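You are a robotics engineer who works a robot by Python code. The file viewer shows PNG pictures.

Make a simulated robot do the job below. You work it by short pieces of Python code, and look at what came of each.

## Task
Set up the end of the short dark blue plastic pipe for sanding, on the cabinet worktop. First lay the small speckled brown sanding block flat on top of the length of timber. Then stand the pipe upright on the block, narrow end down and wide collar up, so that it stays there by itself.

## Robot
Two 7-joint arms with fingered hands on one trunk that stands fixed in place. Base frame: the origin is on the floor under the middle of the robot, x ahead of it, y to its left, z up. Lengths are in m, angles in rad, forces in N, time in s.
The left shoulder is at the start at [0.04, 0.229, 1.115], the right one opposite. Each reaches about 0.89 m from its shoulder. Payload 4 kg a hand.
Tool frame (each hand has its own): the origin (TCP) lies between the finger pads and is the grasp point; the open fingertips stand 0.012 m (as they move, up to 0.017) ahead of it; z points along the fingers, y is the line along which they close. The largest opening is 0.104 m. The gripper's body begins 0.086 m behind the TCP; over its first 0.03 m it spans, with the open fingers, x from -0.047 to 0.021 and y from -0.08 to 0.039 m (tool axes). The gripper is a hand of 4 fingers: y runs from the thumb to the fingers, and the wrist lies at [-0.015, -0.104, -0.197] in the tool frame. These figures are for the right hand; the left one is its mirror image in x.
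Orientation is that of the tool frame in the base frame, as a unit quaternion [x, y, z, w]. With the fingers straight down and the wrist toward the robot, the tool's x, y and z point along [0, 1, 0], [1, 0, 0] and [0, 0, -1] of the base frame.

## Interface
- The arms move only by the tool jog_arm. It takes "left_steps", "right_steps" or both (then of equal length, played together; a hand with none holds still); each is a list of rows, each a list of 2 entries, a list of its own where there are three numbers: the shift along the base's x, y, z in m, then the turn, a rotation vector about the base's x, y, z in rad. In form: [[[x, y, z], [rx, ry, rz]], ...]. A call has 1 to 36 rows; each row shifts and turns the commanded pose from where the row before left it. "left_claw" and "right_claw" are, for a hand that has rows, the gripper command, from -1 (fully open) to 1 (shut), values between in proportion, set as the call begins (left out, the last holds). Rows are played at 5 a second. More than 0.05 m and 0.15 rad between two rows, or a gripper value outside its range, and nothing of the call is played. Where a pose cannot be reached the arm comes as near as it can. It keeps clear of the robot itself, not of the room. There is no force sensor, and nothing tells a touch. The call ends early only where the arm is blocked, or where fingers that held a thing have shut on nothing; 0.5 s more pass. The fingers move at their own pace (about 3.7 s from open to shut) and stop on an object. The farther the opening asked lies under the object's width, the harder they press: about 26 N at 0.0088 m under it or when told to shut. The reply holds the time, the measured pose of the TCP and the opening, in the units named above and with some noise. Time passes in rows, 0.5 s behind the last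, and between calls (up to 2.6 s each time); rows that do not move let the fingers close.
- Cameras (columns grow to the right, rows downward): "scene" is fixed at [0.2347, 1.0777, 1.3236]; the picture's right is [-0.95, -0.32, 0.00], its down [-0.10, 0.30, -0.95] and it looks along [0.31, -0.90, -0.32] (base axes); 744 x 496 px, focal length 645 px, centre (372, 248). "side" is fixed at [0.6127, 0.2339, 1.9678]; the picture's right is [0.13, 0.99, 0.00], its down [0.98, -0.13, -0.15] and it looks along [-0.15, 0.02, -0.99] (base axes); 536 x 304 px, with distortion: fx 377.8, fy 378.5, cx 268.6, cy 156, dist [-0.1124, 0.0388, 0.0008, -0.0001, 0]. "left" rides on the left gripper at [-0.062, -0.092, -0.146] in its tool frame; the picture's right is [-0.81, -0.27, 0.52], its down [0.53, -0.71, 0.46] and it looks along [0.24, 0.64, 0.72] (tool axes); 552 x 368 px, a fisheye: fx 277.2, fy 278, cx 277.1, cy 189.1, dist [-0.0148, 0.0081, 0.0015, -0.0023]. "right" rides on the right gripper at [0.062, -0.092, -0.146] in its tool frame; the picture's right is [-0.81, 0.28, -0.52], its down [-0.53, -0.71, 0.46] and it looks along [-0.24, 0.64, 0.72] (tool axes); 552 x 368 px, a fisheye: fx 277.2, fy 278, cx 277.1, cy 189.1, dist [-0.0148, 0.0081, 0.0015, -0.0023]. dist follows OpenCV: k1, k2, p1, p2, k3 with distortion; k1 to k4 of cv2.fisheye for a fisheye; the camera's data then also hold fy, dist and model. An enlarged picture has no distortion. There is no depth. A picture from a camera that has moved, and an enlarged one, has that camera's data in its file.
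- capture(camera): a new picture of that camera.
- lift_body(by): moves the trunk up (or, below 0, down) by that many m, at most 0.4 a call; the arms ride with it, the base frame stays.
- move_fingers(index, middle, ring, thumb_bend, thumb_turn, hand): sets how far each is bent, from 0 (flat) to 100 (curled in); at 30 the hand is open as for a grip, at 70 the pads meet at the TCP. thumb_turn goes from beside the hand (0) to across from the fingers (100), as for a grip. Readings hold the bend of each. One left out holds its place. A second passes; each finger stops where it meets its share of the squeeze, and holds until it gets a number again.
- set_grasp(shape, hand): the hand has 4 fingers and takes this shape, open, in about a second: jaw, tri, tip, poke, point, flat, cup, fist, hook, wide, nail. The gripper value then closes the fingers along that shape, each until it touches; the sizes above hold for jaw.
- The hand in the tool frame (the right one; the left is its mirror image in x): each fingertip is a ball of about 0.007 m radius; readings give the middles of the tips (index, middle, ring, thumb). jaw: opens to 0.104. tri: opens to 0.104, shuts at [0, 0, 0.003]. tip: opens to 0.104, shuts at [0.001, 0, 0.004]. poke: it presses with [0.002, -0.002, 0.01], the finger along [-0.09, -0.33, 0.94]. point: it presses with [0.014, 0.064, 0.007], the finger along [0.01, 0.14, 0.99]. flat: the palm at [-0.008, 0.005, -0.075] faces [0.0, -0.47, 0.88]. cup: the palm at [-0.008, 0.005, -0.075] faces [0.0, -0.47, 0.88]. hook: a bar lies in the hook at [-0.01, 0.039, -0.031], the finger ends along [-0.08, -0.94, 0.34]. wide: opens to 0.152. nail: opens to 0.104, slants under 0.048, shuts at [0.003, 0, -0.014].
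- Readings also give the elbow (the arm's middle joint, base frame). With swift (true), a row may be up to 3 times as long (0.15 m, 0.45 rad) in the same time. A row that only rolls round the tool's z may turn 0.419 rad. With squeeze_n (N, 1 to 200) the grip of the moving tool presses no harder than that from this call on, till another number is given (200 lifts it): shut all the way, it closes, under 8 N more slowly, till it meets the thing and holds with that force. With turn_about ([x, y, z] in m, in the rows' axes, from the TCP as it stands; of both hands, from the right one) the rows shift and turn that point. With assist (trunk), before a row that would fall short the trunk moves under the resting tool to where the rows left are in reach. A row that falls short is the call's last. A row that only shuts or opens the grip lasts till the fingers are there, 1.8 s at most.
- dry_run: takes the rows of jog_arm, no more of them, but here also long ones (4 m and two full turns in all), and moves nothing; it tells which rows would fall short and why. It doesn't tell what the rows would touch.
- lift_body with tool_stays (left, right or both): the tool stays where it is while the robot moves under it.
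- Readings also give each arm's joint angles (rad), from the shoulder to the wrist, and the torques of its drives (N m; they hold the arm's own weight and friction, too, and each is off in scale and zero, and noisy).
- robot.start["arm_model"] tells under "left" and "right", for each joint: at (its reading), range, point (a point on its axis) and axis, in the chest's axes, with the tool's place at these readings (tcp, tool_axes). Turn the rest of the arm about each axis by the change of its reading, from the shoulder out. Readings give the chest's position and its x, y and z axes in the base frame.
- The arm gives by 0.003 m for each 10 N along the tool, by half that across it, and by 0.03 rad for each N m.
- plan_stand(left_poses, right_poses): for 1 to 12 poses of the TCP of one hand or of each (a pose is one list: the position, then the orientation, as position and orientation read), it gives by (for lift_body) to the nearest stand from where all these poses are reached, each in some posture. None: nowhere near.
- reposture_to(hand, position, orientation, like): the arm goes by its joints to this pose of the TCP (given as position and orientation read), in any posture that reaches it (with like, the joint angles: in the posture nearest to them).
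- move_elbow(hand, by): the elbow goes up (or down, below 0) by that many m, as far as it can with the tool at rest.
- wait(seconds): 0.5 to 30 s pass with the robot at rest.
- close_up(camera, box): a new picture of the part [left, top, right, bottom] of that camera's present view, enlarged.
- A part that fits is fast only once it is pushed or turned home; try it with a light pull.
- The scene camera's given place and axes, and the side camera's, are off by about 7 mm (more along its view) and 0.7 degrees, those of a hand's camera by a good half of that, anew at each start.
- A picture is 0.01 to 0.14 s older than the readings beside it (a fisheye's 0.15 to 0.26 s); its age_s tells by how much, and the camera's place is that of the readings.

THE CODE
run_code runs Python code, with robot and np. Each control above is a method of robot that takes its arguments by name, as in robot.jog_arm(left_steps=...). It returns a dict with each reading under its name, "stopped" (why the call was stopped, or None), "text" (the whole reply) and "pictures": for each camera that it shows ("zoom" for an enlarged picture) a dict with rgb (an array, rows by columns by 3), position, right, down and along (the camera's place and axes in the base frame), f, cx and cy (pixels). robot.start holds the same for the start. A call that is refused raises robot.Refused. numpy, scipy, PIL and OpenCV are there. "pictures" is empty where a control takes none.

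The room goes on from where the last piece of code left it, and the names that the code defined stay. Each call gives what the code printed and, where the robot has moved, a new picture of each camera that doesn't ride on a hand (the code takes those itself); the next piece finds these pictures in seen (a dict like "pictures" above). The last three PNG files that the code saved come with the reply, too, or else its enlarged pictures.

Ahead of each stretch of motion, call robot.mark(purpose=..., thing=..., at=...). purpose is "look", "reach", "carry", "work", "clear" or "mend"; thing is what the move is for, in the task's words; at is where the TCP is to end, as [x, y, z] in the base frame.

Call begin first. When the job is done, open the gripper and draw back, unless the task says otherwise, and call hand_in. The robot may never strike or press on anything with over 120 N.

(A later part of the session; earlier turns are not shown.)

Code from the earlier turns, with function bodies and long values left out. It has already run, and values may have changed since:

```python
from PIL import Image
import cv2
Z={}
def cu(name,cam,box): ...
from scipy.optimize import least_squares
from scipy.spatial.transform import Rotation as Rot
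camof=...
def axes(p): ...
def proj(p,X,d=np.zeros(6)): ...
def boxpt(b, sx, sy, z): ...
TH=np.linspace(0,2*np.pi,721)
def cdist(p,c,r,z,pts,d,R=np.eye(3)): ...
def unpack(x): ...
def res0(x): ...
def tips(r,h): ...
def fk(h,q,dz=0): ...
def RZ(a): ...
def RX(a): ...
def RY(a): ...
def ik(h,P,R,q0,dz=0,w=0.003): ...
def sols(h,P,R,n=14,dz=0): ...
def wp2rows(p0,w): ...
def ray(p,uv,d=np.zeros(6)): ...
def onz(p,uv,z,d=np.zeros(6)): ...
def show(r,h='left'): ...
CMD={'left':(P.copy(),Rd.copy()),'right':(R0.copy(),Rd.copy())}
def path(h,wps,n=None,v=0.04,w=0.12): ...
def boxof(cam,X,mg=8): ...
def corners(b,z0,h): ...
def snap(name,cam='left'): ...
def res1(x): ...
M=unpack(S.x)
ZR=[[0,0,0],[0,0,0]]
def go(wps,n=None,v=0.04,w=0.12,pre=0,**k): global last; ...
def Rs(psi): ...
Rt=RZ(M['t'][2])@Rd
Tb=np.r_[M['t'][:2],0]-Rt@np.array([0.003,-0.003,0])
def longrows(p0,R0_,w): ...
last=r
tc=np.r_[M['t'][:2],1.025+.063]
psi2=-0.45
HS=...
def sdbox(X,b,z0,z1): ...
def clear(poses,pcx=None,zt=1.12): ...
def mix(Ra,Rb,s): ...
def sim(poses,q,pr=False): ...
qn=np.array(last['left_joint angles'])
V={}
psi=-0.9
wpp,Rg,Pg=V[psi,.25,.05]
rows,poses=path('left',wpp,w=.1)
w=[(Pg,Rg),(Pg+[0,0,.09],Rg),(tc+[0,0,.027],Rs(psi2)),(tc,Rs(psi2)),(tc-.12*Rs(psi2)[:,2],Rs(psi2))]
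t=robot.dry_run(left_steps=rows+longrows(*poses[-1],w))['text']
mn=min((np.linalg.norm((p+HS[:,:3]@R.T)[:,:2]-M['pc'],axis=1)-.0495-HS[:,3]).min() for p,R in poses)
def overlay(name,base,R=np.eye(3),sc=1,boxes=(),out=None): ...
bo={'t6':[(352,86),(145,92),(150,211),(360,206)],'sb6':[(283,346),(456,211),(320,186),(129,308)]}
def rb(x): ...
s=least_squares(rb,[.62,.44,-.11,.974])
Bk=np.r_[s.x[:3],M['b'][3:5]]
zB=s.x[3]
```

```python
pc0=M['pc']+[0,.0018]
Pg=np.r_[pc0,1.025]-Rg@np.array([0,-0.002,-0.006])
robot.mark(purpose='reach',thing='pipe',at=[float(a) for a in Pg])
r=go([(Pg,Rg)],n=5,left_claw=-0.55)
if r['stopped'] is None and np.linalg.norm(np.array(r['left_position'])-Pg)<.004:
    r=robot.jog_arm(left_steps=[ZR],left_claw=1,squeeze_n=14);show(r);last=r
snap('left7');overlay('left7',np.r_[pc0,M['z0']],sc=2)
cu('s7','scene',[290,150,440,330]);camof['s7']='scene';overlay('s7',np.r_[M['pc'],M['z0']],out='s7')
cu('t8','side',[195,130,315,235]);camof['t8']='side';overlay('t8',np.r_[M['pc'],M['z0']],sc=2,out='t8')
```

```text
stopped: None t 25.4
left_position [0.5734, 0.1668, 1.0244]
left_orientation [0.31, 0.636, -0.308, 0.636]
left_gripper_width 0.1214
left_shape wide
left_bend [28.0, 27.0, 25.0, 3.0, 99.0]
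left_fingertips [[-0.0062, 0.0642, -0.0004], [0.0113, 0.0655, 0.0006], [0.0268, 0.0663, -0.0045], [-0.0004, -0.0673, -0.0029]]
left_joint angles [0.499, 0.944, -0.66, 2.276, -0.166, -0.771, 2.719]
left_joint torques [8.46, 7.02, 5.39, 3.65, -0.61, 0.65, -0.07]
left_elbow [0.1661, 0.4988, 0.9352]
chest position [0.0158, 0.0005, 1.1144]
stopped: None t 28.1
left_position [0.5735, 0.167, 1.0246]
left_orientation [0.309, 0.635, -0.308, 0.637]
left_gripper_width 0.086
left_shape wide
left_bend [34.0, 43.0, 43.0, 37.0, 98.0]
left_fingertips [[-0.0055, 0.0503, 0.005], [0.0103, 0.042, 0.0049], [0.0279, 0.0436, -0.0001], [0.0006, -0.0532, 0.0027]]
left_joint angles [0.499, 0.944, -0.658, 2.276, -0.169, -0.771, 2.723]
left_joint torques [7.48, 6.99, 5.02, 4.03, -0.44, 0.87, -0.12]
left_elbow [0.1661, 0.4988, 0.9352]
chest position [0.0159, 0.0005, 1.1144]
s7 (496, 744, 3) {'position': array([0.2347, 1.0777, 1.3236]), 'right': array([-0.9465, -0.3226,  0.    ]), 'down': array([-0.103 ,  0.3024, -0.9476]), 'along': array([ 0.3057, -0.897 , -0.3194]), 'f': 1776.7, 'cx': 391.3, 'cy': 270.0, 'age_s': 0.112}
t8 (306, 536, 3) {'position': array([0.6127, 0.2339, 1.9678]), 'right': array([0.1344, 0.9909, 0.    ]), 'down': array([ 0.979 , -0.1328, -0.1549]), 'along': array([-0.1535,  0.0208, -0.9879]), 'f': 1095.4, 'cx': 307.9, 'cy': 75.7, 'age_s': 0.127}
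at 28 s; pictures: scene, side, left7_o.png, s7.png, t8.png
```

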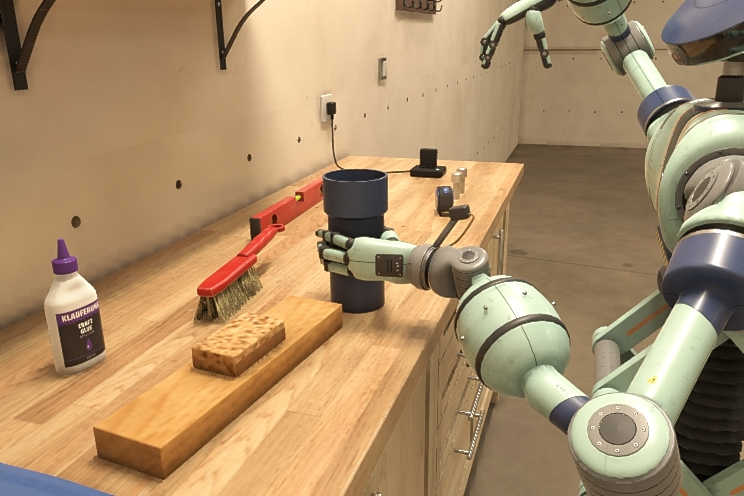

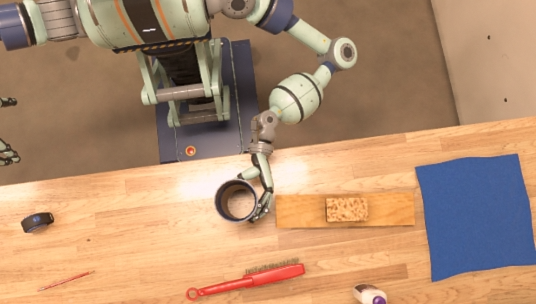

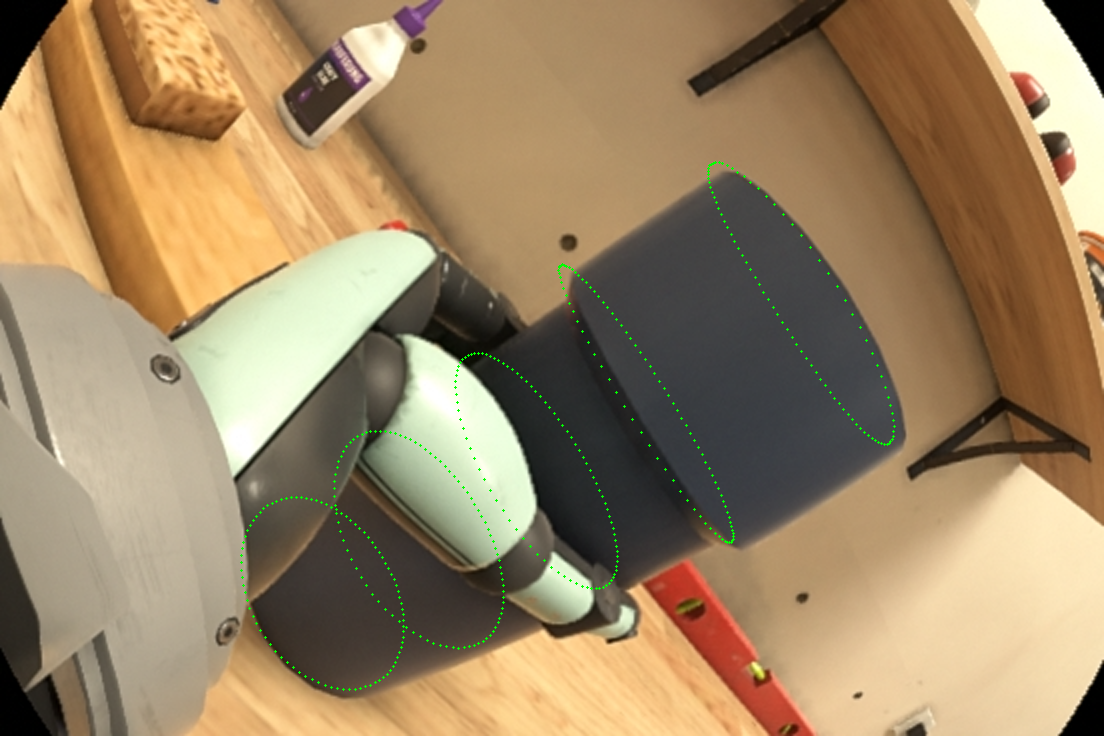

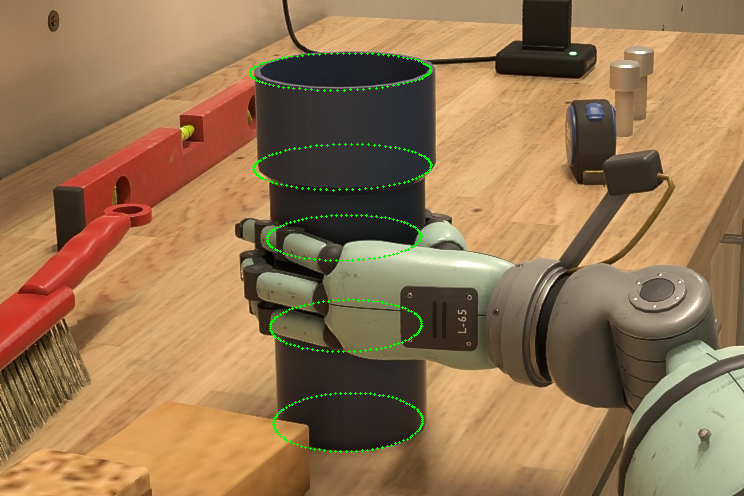

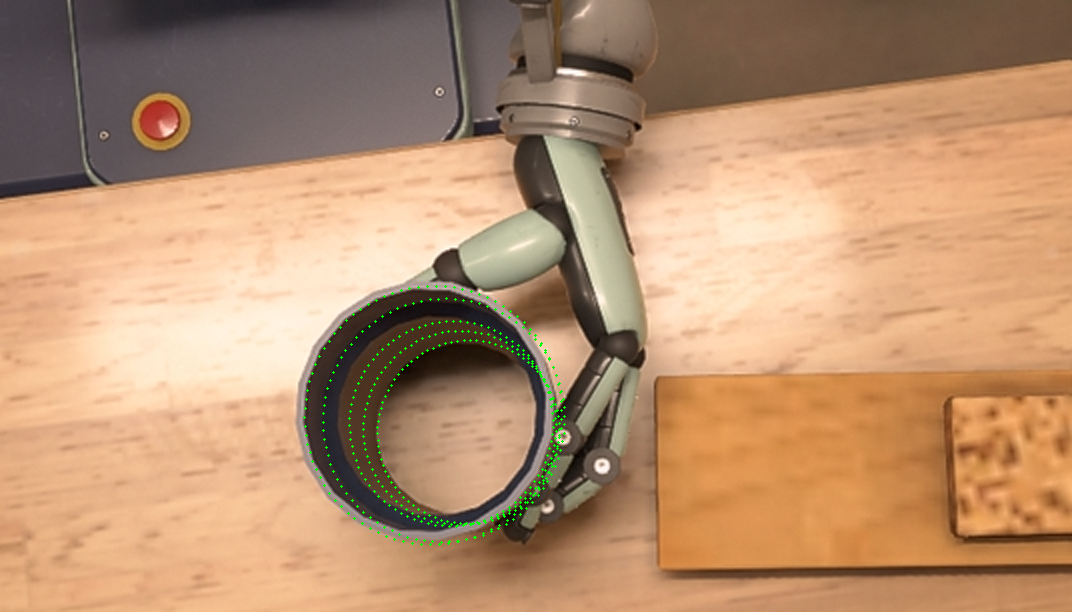

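```python
R2=Rs(psi2); offp=np.array([0,-.005,-.005])
Pp=np.r_[Bk[:2],1.025+.064]-R2@offp
wq=[(Pg+[0,.003,.045],Rg),([.585,.23,1.115],Rs(-.8)),([.615,.37,1.122],Rs(-.55)),(Pp+[0,0,.02],R2)]
rows,poses=path('left',wq,v=.03);print(Pp,len(rows));print(sim(poses,np.array(last['left_joint angles']),True))
t=robot.dry_run(left_steps=rows+longrows(*poses[-1],[(Pp,R2),(Pp-.12*R2[:,2],R2)]))['text'];print(t)
if t.startswith('every'):
    robot.mark(purpose='carry',thing='pipe',at=[float(a) for a in Pp])
    r=go(wq,v=.03)
    Rn=Rot.from_quat(r['left_orientation']).as_matrix()
    base=np.array(r['left_position'])+Rn@(offp+[1.0246-M['z0'],0,0]);print(base)
    BC=corners(Bk,zB-M['hb'],M['hb'])
    snap('left8');overlay('left8',base,sc=2,boxes=[BC])
    cu('s9','scene',[160,140,340,390]);camof['s9']='scene';overlay('s9',base,sc=2,out='s9',boxes=[BC])
    cu('t9','side',[305,165,405,245]);camof['t9']='side';overlay('t9',base,sc=2,out='t9',boxes=[BC])
```

```text
[0.628  0.4446 1.089 ] 14
    [0.574 0.168 1.025] [ 0.5   0.95 -0.66  2.29 -0.16 -0.79  2.72] 0.0 0.22 [0.16 0.5  0.94]
    [0.574 0.168 1.036] [ 0.53  0.96 -0.66  2.3  -0.12 -0.81  2.71] 0.0 0.21 [0.17 0.5  0.94]
    [0.574 0.169 1.058] [ 0.59  0.98 -0.66  2.32 -0.04 -0.84  2.69] 0.0 0.2 [0.18 0.5  0.95]
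    [0.575 0.175 1.081] [ 0.65  1.   -0.65  2.33  0.04 -0.87  2.67] 0.0 0.18 [0.18 0.51 0.97]
    [0.579 0.197 1.101] [ 0.68  1.05 -0.62  2.33  0.1  -0.89  2.67] 0.0 0.19 [0.18 0.52 0.99]
    [0.584 0.225 1.114] [ 0.69  1.1  -0.59  2.31  0.14 -0.89  2.68] 0.0 0.2 [0.17 0.53 1.  ]
    [0.589 0.25  1.117] [ 0.67  1.15 -0.56  2.29  0.14 -0.88  2.7 ] 0.0 0.22 [0.16 0.54 1.01]
    [0.595 0.276 1.119] [ 0.65  1.19 -0.53  2.27  0.14 -0.87  2.73] 0.0 0.24 [0.15 0.54 1.02]
    [0.601 0.304 1.121] [ 0.63  1.23 -0.51  2.24  0.13 -0.86  2.76] 0.0 0.24 [0.14 0.55 1.03]
    [0.607 0.333 1.122] [ 0.61  1.26 -0.49  2.2   0.12 -0.84  2.79] 0.0 0.22 [0.13 0.55 1.03]
    [0.613 0.36  1.122] [ 0.59  1.29 -0.47  2.16  0.11 -0.83  2.81] 0.0 0.19 [0.12 0.56 1.04]
    [0.618 0.388 1.121] [ 0.56  1.33 -0.45  2.12  0.1  -0.8   2.84] 0.0 0.16 [0.11 0.56 1.05]
    [0.623 0.415 1.116] [ 0.53  1.35 -0.44  2.07  0.07 -0.77  2.88] 0.0 0.12 [0.11 0.56 1.05]
    [0.626 0.435 1.111] [ 0.5   1.37 -0.43  2.03  0.05 -0.74  2.92] 0.0 0.08 [0.1  0.56 1.06]
    [0.628 0.445 1.109] [ 0.49  1.38 -0.42  2.01  0.04 -0.72  2.93] 0.0 0.07 [0.1  0.57 1.06]
(np.float64(0.08), np.float64(1.38), np.float64(0.0), array([ 0.49,  1.38, -0.42,  2.01,  0.04, -0.72,  2.93]))
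every row is in reach
left fingertips at the last pose, as now bent (base frame): [[0.546, 0.54, 1.095], [0.542, 0.533, 1.078], [0.538, 0.536, 1.061], [0.499, 0.448, 1.089]]
stopped: None t 31.9
left_position [0.6283, 0.4436, 1.1092]
left_orientation [0.158, 0.691, -0.159, 0.687]
left_gripper_width 0.0861
left_shape wide
left_bend [35.0, 43.0, 43.0, 37.0, 98.0]
left_fingertips [[-0.0055, 0.0503, 0.005], [0.0103, 0.042, 0.0049], [0.0279, 0.0436, -0.0001], [0.0008, -0.0529, 0.0027]]
left_joint angles [0.328, 1.178, -0.112, 2.005, 0.155, -0.742, 2.606]
left_joint torques [8.19, 14.44, 7.22, 2.91, -0.6, 1.3, 0.06]
left_elbow [0.1137, 0.5485, 0.9977]
chest position [0.0161, 0.0007, 1.1142]
[0.621  0.4413 0.9958]
s9 (496, 744, 3) {'position': array([0.2347, 1.0777, 1.3236]), 'right': array([-0.9465, -0.3226,  0.    ]), 'down': array([-0.103 ,  0.3024, -0.9476]), 'along': array([ 0.3057, -0.897 , -0.3194]), 'f': 1279.2, 'cx': 614.0, 'cy': 214.3, 'age_s': 0.108}
t9 (306, 536, 3) {'position': array([0.6127, 0.2339, 1.9678]), 'right': array([0.1344, 0.9909, 0.    ]), 'down': array([ 0.979 , -0.1328, -0.1549]), 'along': array([-0.1535,  0.0208, -0.9879]), 'f': 1417.9, 'cx': -61.7, 'cy': -33.8, 'age_s': 0.124}
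at 32 s; pictures: scene, side, left8_o.png, s9.png, t9.png
```

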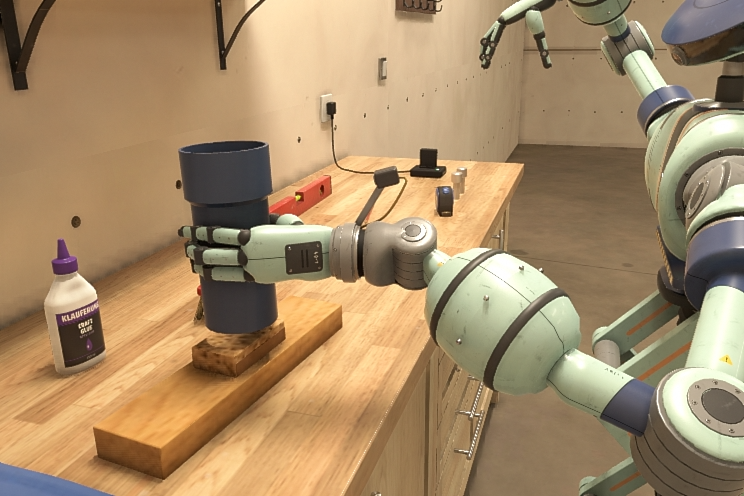

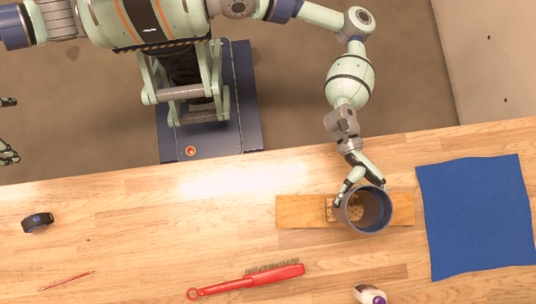

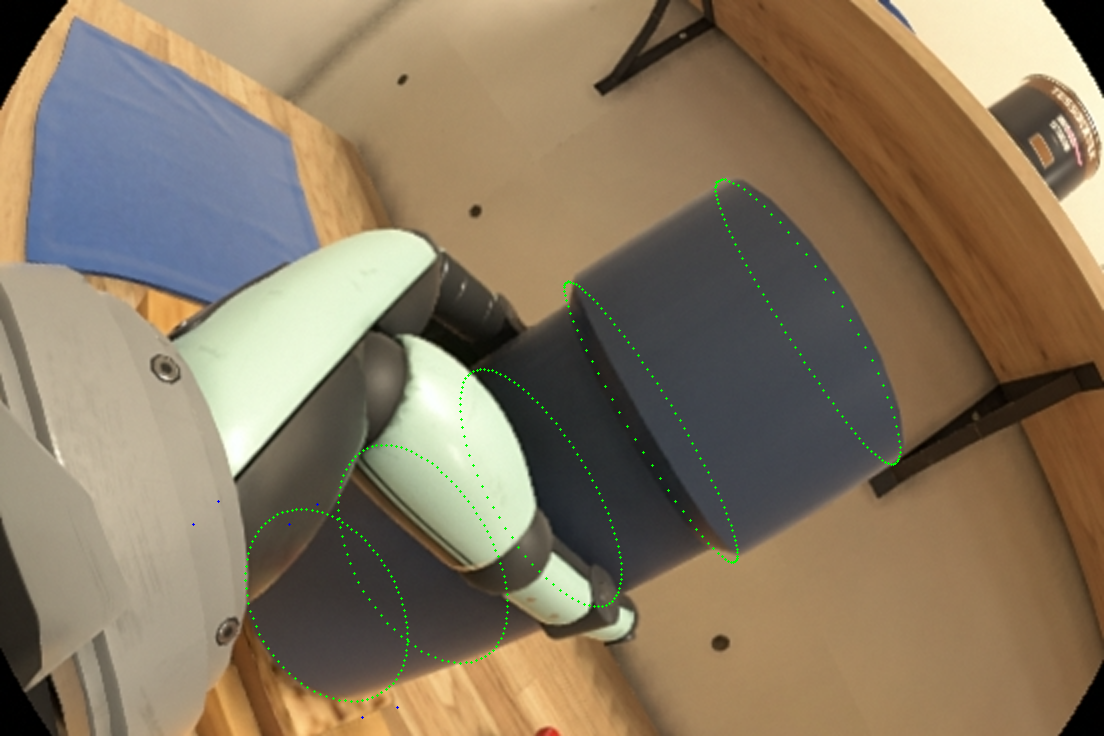

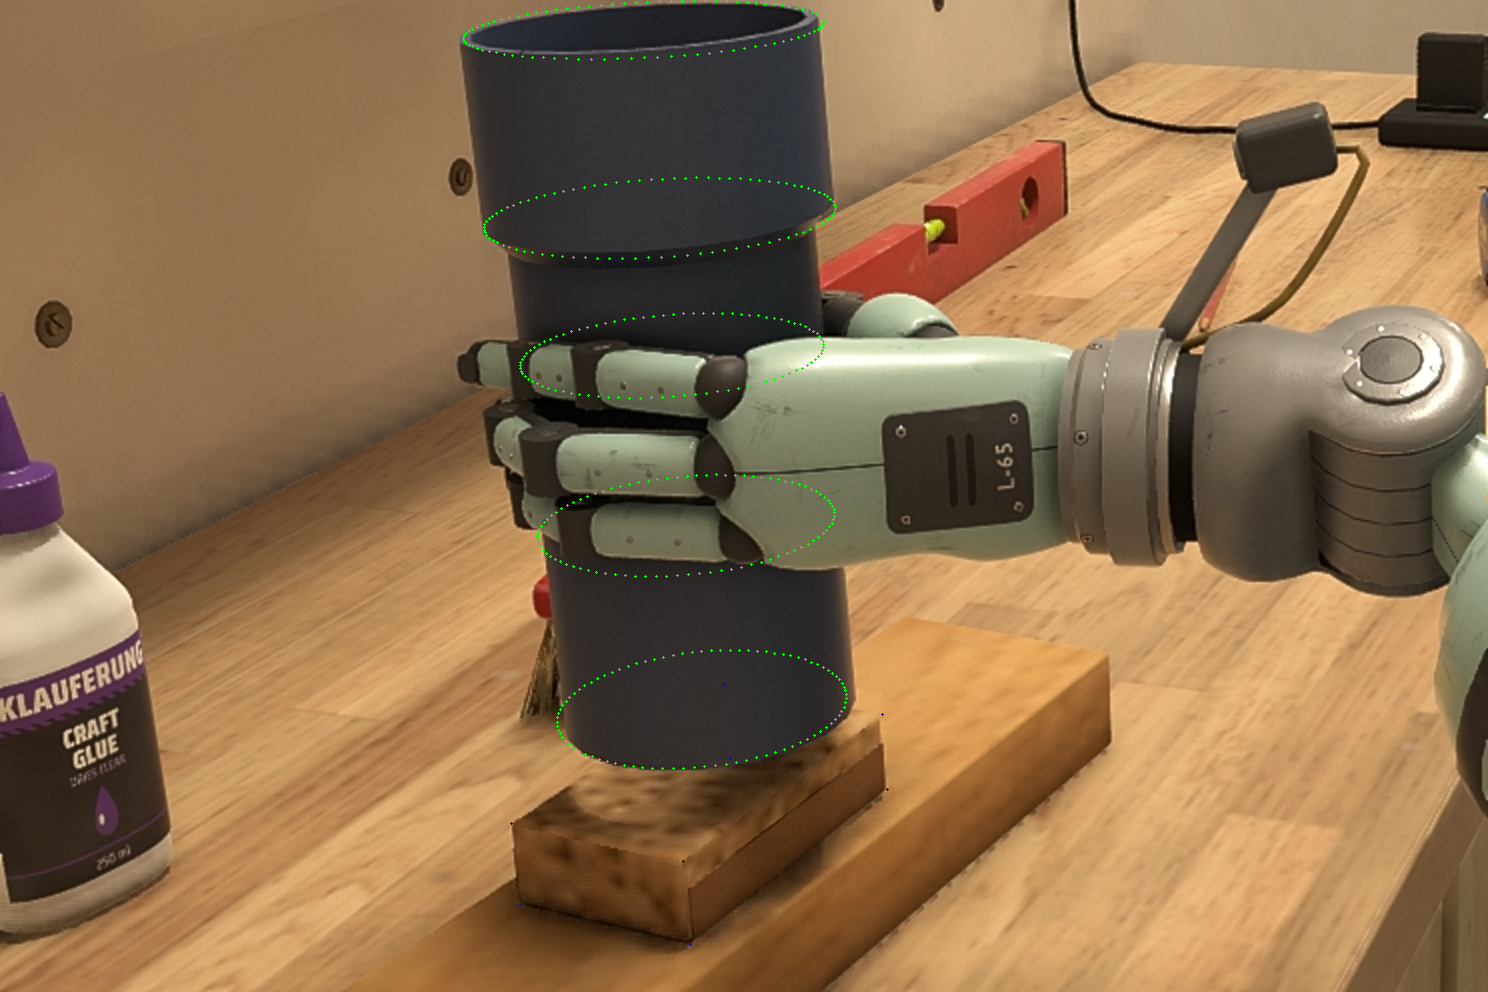

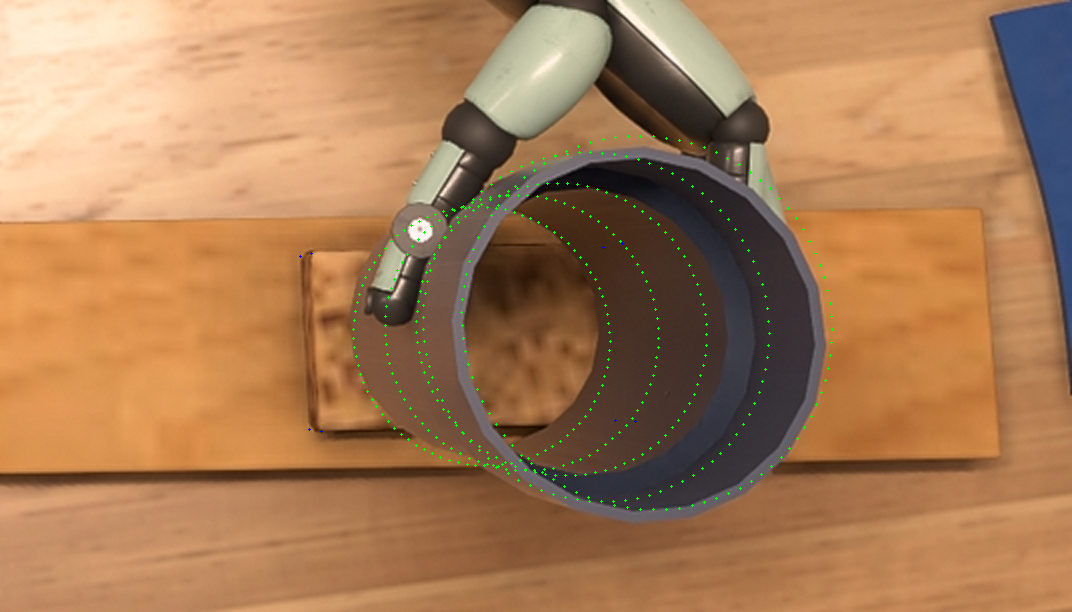

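```python
robot.mark(purpose='carry',thing='pipe',at=[float(Pp[0]),float(Pp[1]),1.0872])
rows=[[[0,0,-.009],[0,-.012,0]],[[0,0,-.007],[0,-.007,0]],[[0,0,-.004],[0,0,0]],[[0,0,-.0018],[0,0,0]]]
r=robot.jog_arm(left_steps=rows);show(r);last=r
CMD['left']=(CMD['left'][0]+[0,0,-.0218],RY(-.019)@CMD['left'][1])
base=np.r_[Bk[:2],.9745]
snap('left9');overlay('left9',base,sc=2,boxes=[BC])
cu('s10','scene',[160,150,340,390]);camof['s10']='scene';overlay('s10',base,sc=2,out='s10',boxes=[BC])
cu('s11','scene',[180,305,304,385])
```

```text
stopped: None t 33.2
left_position [0.6269, 0.4448, 1.0918]
left_orientation [0.162, 0.68, -0.154, 0.698]
left_gripper_width 0.085
left_shape wide
left_bend [34.0, 43.0, 43.0, 38.0, 97.0]
left_fingertips [[-0.0071, 0.0495, 0.005], [0.0099, 0.0418, 0.0047], [0.028, 0.0417, 0.001], [-0.003, -0.0534, 0.0033]]
left_joint angles [0.25, 1.08, -0.035, 1.993, 0.087, -0.693, 2.555]
left_joint torques [4.03, 11.94, 2.4, 2.21, 0.22, -0.52, -0.37]
left_elbow [0.109, 0.5309, 0.9647]
chest position [0.0145, -0.0004, 1.1142]
s10 (496, 744, 3) {'position': array([0.2347, 1.0777, 1.3236]), 'right': array([-0.9465, -0.3226,  0.    ]), 'down': array([-0.103 ,  0.3024, -0.9476]), 'along': array([ 0.3057, -0.897 , -0.3194]), 'f': 1332.5, 'cx': 624.1, 'cy': 202.5, 'age_s': 0.129}
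s11 (496, 744, 3) {'position': array([0.2347, 1.0777, 1.3236]), 'right': array([-0.9465, -0.3226,  0.    ]), 'down': array([-0.103 ,  0.3024, -0.9476]), 'along': array([ 0.3057, -0.897 , -0.3194]), 'f': 3868.7, 'cx': 1152.0, 'cy': -334.0, 'age_s': 0.129}
at 33 s; pictures: scene, side, left9_o.png, s10.png, s11.png
```

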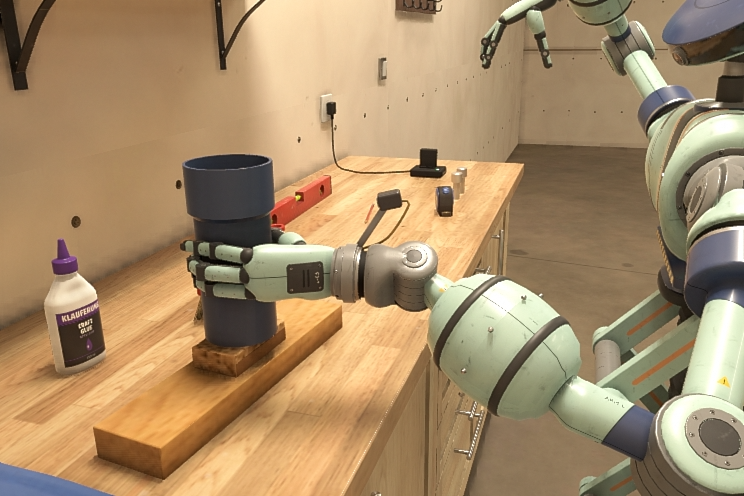

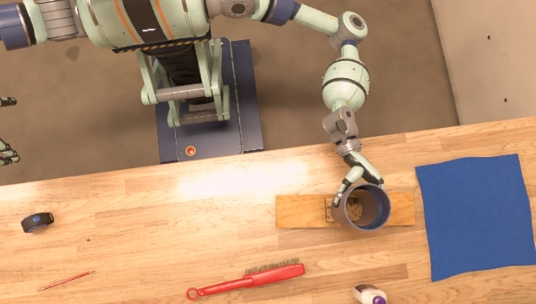

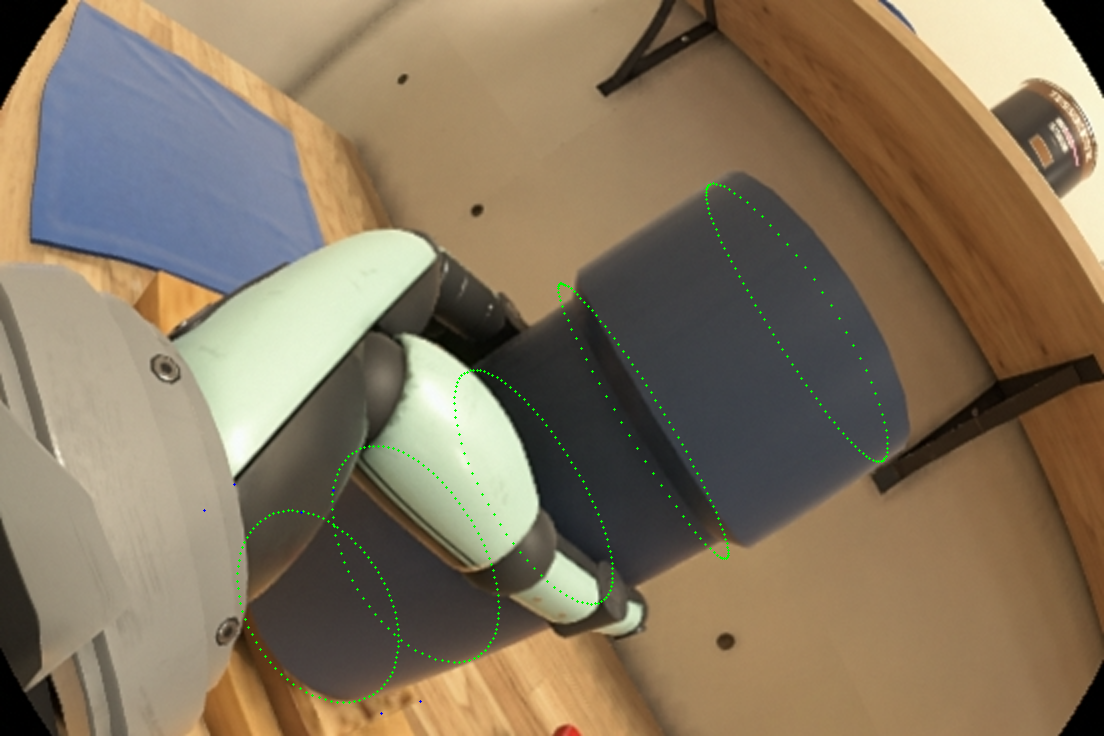

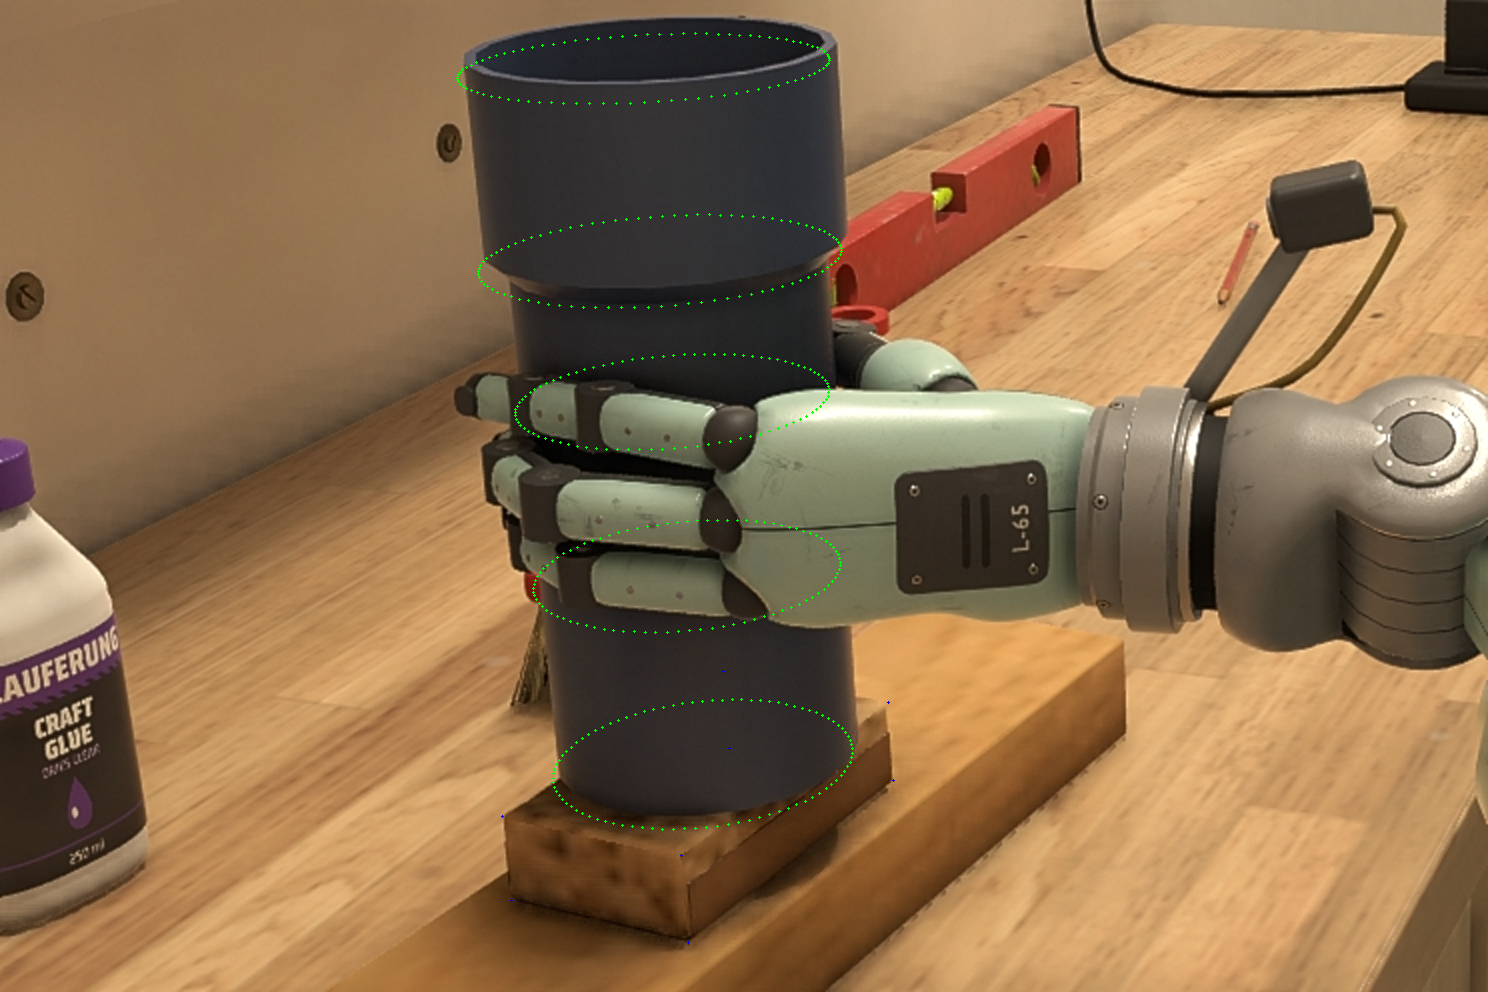

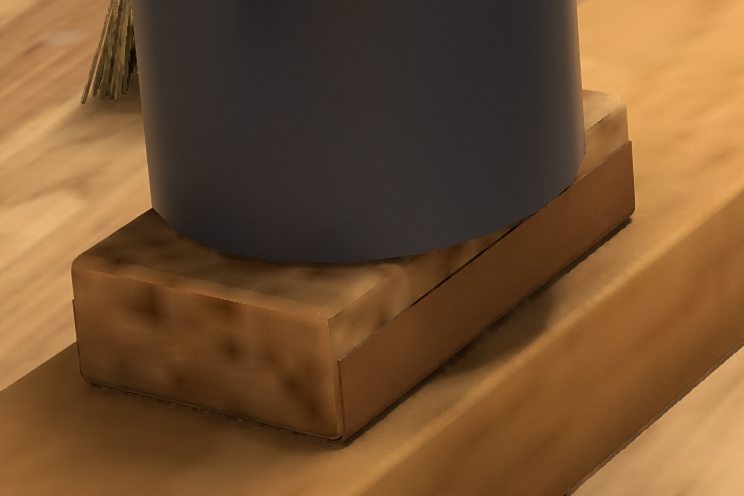

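```python
cu('t10','side',[315,170,405,245]);camof['t10']='side';overlay('t10',base,sc=2,out='t10',boxes=[BC])
cu('r10','right',boxof('right',np.r_[BC,[base+[0,0,.05]]],6));camof['r10']='right'
cu('l10','left',[105,280,245,368]);camof['l10']='left'
```

```text
t10 (306, 536, 3) {'position': array([0.6127, 0.2339, 1.9678]), 'right': array([0.1344, 0.9909, 0.    ]), 'down': array([ 0.979 , -0.1328, -0.1549]), 'along': array([-0.1535,  0.0208, -0.9879]), 'f': 1510.1, 'cx': -103.2, 'cy': -56.0, 'age_s': 0.111}
r10 (552, 552, 3) {'position': array([ 0.2896, -0.188 ,  1.411 ]), 'right': array([ 0.274 , -0.8093,  0.5195]), 'down': array([-0.7137, -0.5332, -0.4542]), 'along': array([ 0.6447, -0.2463, -0.7237]), 'f': 383.1, 'cx': 821.3, 'cy': 821.3, 'age_s': 0.197}
l10 (552, 552, 3) {'position': array([0.454 , 0.4253, 1.1499]), 'right': array([ 0.3223, -0.4775,  0.8174]), 'down': array([ 0.1113, -0.8383, -0.5336]), 'along': array([ 0.9401,  0.2629, -0.2171]), 'f': 731.3, 'cx': 640.2, 'cy': -180.9, 'age_s': 0.207}
at 33 s; pictures: t10.png, r10.png, l10.png
```

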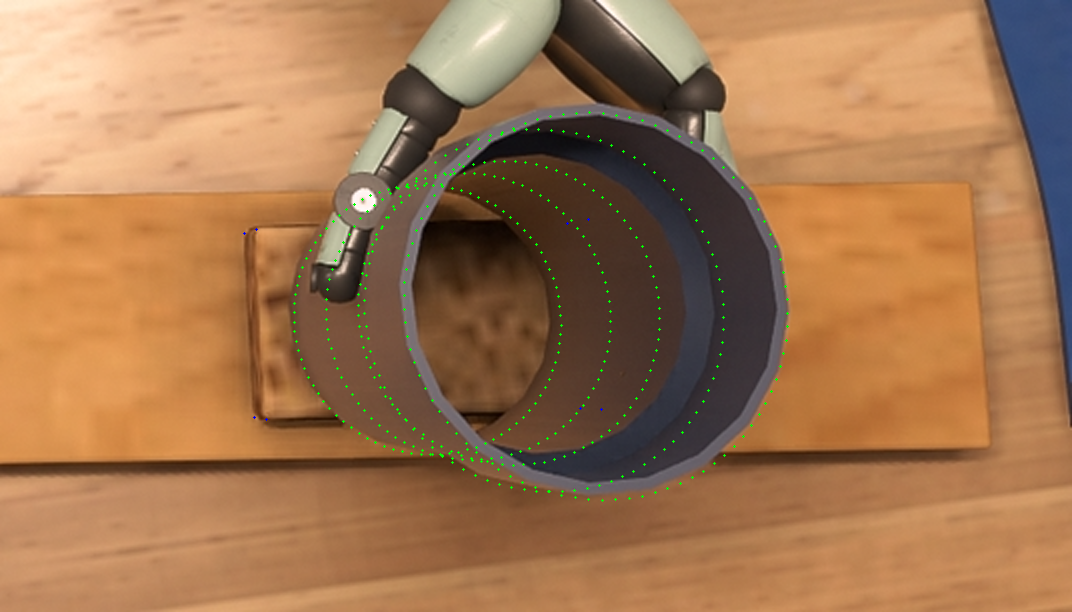

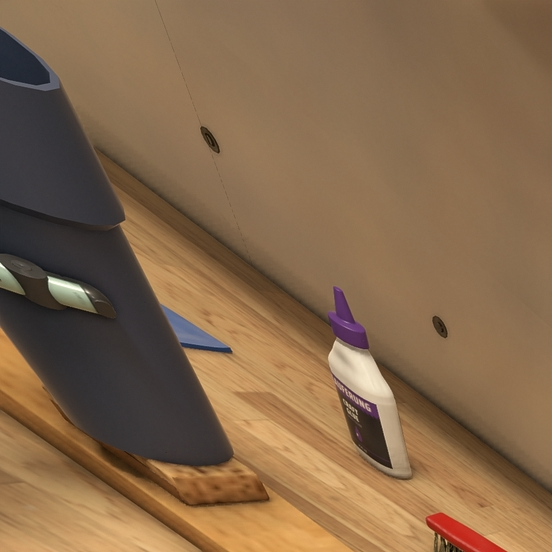

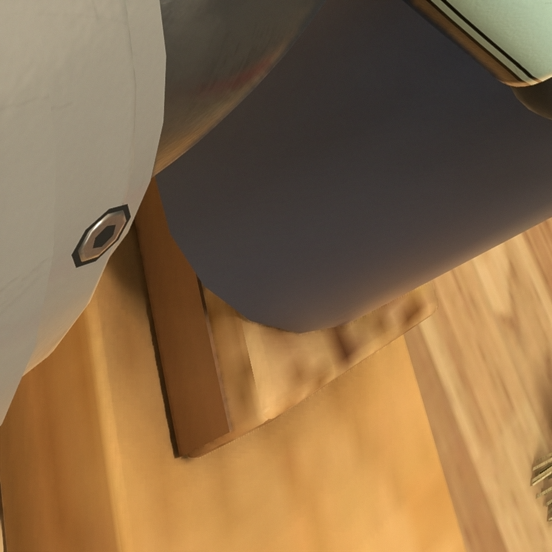

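```python
Pr=CMD['left'][0]-.125*R2[:,2]+[0,.0,.03]
print(robot.dry_run(left_steps=path('left',[(Pr,R2)],v=.03)[0])['text'])
robot.mark(purpose='clear',thing='pipe',at=[float(a) for a in Pr])
r=robot.jog_arm(left_steps=[ZR],left_claw=-1);show(r);last=r
cu('s12','scene',[160,150,340,390]);camof['s12']='scene';overlay('s12',base,sc=1,out='s12',boxes=[BC])
cu('t12','side',[305,160,415,245])
```

```text
every row is in reach
left fingertips at the last pose, as now bent (base frame): [[0.542, 0.542, 1.124], [0.537, 0.535, 1.107], [0.535, 0.536, 1.089], [0.495, 0.45, 1.12]]
stopped: None t 35.2
left_position [0.6279, 0.4445, 1.086]
left_orientation [0.161, 0.681, -0.158, 0.696]
left_gripper_width 0.1515
left_shape wide
left_bend [14.0, 16.0, 13.0, 0.0, 100.0]
left_fingertips [[-0.0066, 0.0819, -0.0138], [0.0106, 0.0835, -0.0133], [0.0284, 0.0831, -0.017], [-0.0011, -0.0846, -0.0152]]
left_joint angles [0.241, 1.075, -0.035, 1.995, 0.084, -0.693, 2.559]
left_joint torques [7.52, 13.41, 6.01, 3.2, -0.4, 0.9, -0.11]
left_elbow [0.1068, 0.5304, 0.9604]
chest position [0.0143, 0.0002, 1.1152]
s12 (496, 744, 3) {'position': array([0.2347, 1.0777, 1.3236]), 'right': array([-0.9465, -0.3226,  0.    ]), 'down': array([-0.103 ,  0.3024, -0.9476]), 'along': array([ 0.3057, -0.897 , -0.3194]), 'f': 1332.5, 'cx': 624.1, 'cy': 202.5, 'age_s': 0.119}
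t12 (306, 536, 3) {'position': array([0.6127, 0.2339, 1.9678]), 'right': array([0.1344, 0.9909, 0.    ]), 'down': array([ 0.979 , -0.1328, -0.1549]), 'along': array([-0.1535,  0.0208, -0.9879]), 'f': 1333.7, 'cx': -60.6, 'cy': -14.3, 'age_s': 0.135}
at 35 s; pictures: scene, side, s12.png, t12.png
```

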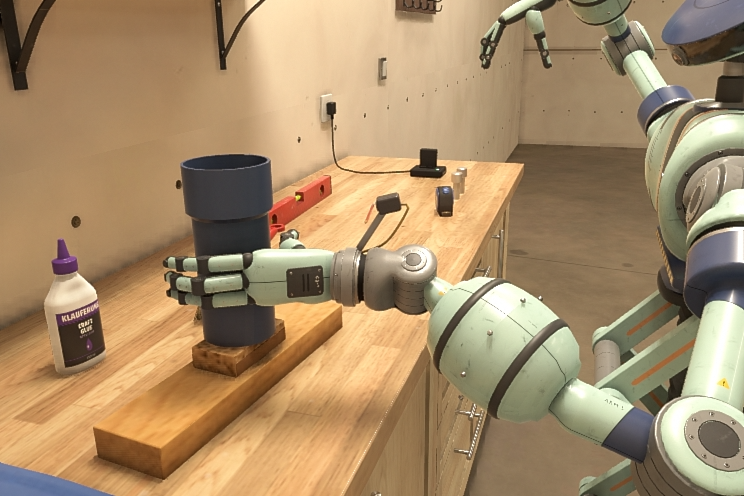

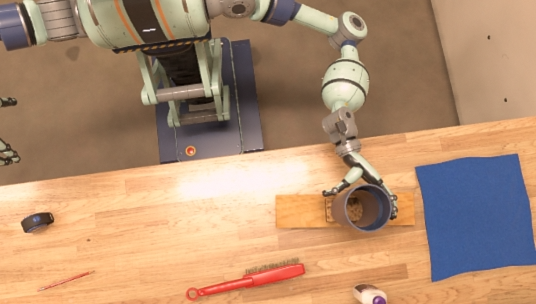

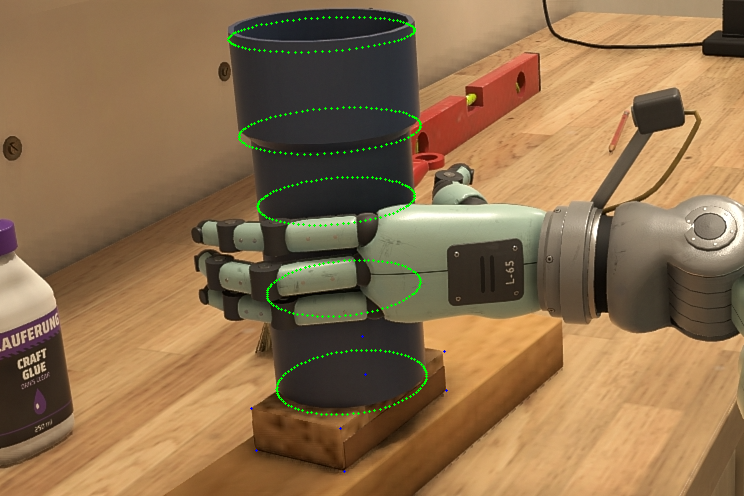

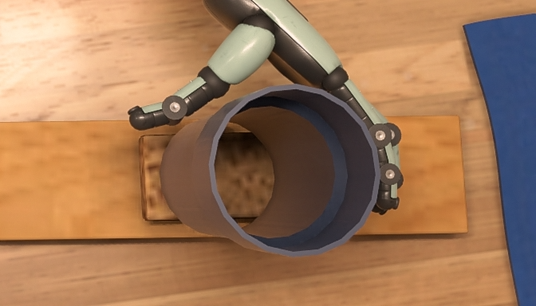

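```python
Pr=CMD['left'][0]-.15*R2[:,2]+[0,0,.02]
w=[(Pr,CMD['left'][1])]
t=robot.dry_run(left_steps=path('left',w,v=.03)[0])['text'];print(t)
if t.startswith('every'):
    robot.mark(purpose='clear',thing='pipe',at=[float(a) for a in Pr])
    r=go(w,v=.03)
cu('s13','scene',[80,145,400,485])
cu('t13','side',[260,160,430,260])
snap('left13')
```

```text
every row is in reach
left fingertips at the last pose, as now bent (base frame): [[0.516, 0.59, 1.113], [0.517, 0.59, 1.096], [0.514, 0.592, 1.079], [0.443, 0.441, 1.106]]
stopped: None t 37.9
left_position [0.4936, 0.5108, 1.1066]
left_orientation [0.161, 0.683, -0.155, 0.695]
left_gripper_width 0.1518
left_shape wide
left_bend [14.0, 16.0, 13.0, 0.0, 100.0]
left_fingertips [[-0.0066, 0.0819, -0.0138], [0.0106, 0.0835, -0.0133], [0.0281, 0.0839, -0.0177], [-0.0011, -0.0846, -0.0152]]
left_joint angles [-0.578, 1.004, 0.871, 2.22, 0.478, -0.559, 2.297]
left_joint torques [2.69, 13.03, 5.69, 2.61, -0.38, 1.31, -0.08]
left_elbow [-0.0358, 0.5316, 0.9665]
chest position [0.0142, 0.0002, 1.1152]
s13 (496, 744, 3) {'position': array([0.2347, 1.0777, 1.3236]), 'right': array([-0.9465, -0.3226,  0.    ]), 'down': array([-0.103 ,  0.3024, -0.9476]), 'along': array([ 0.3057, -0.897 , -0.3194]), 'f': 940.6, 'cx': 542.7, 'cy': 150.3, 'age_s': 0.128}
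t13 (306, 536, 3) {'position': array([0.6127, 0.2339, 1.9678]), 'right': array([0.1344, 0.9909, 0.    ]), 'down': array([ 0.979 , -0.1328, -0.1549]), 'along': array([-0.1535,  0.0208, -0.9879]), 'f': 1127.1, 'cx': 33.3, 'cy': -12.1, 'age_s': 0.11}
at 38 s; pictures: scene, side, s13.png, t13.png, left13.png
```

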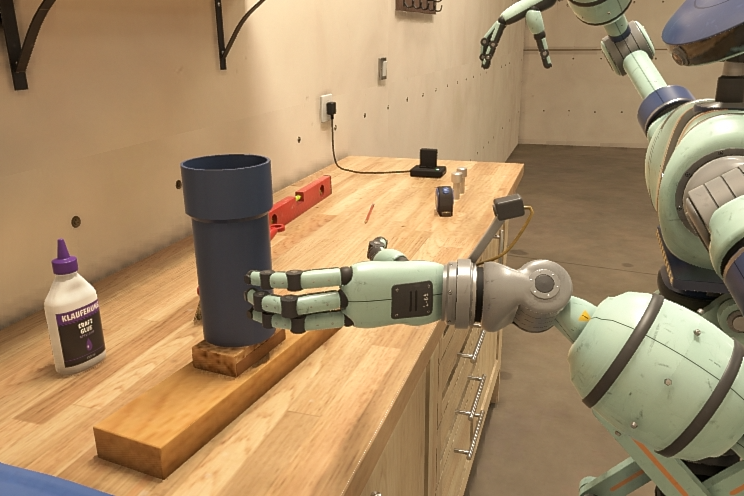

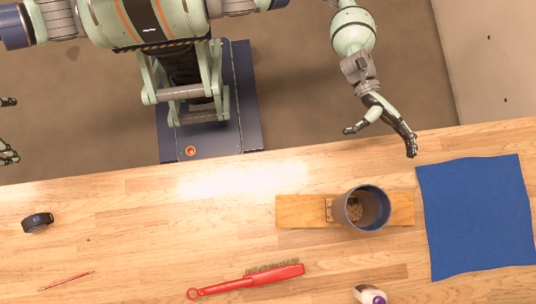

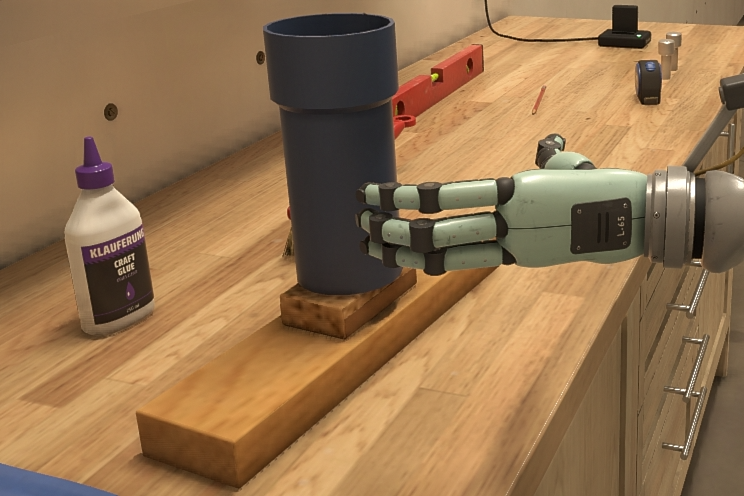

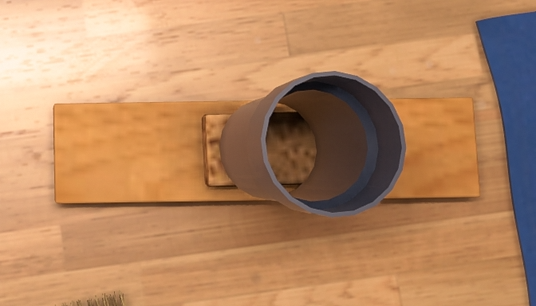

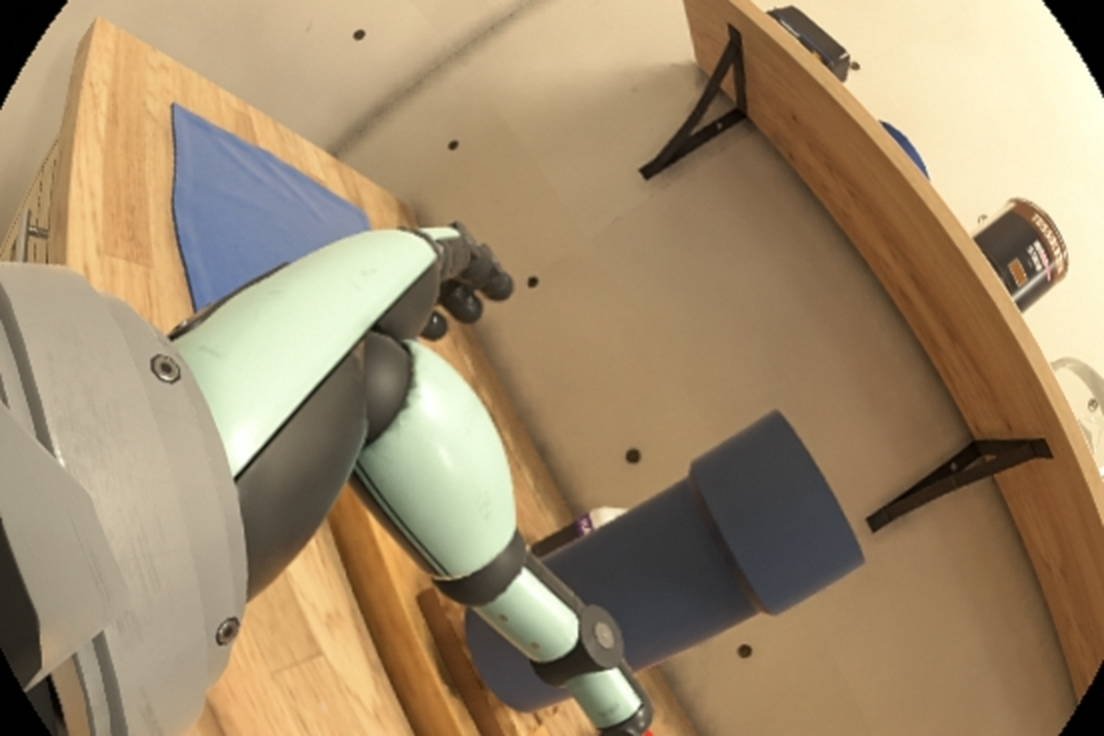

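Request:
hand_in()

```text
Handed in.
```

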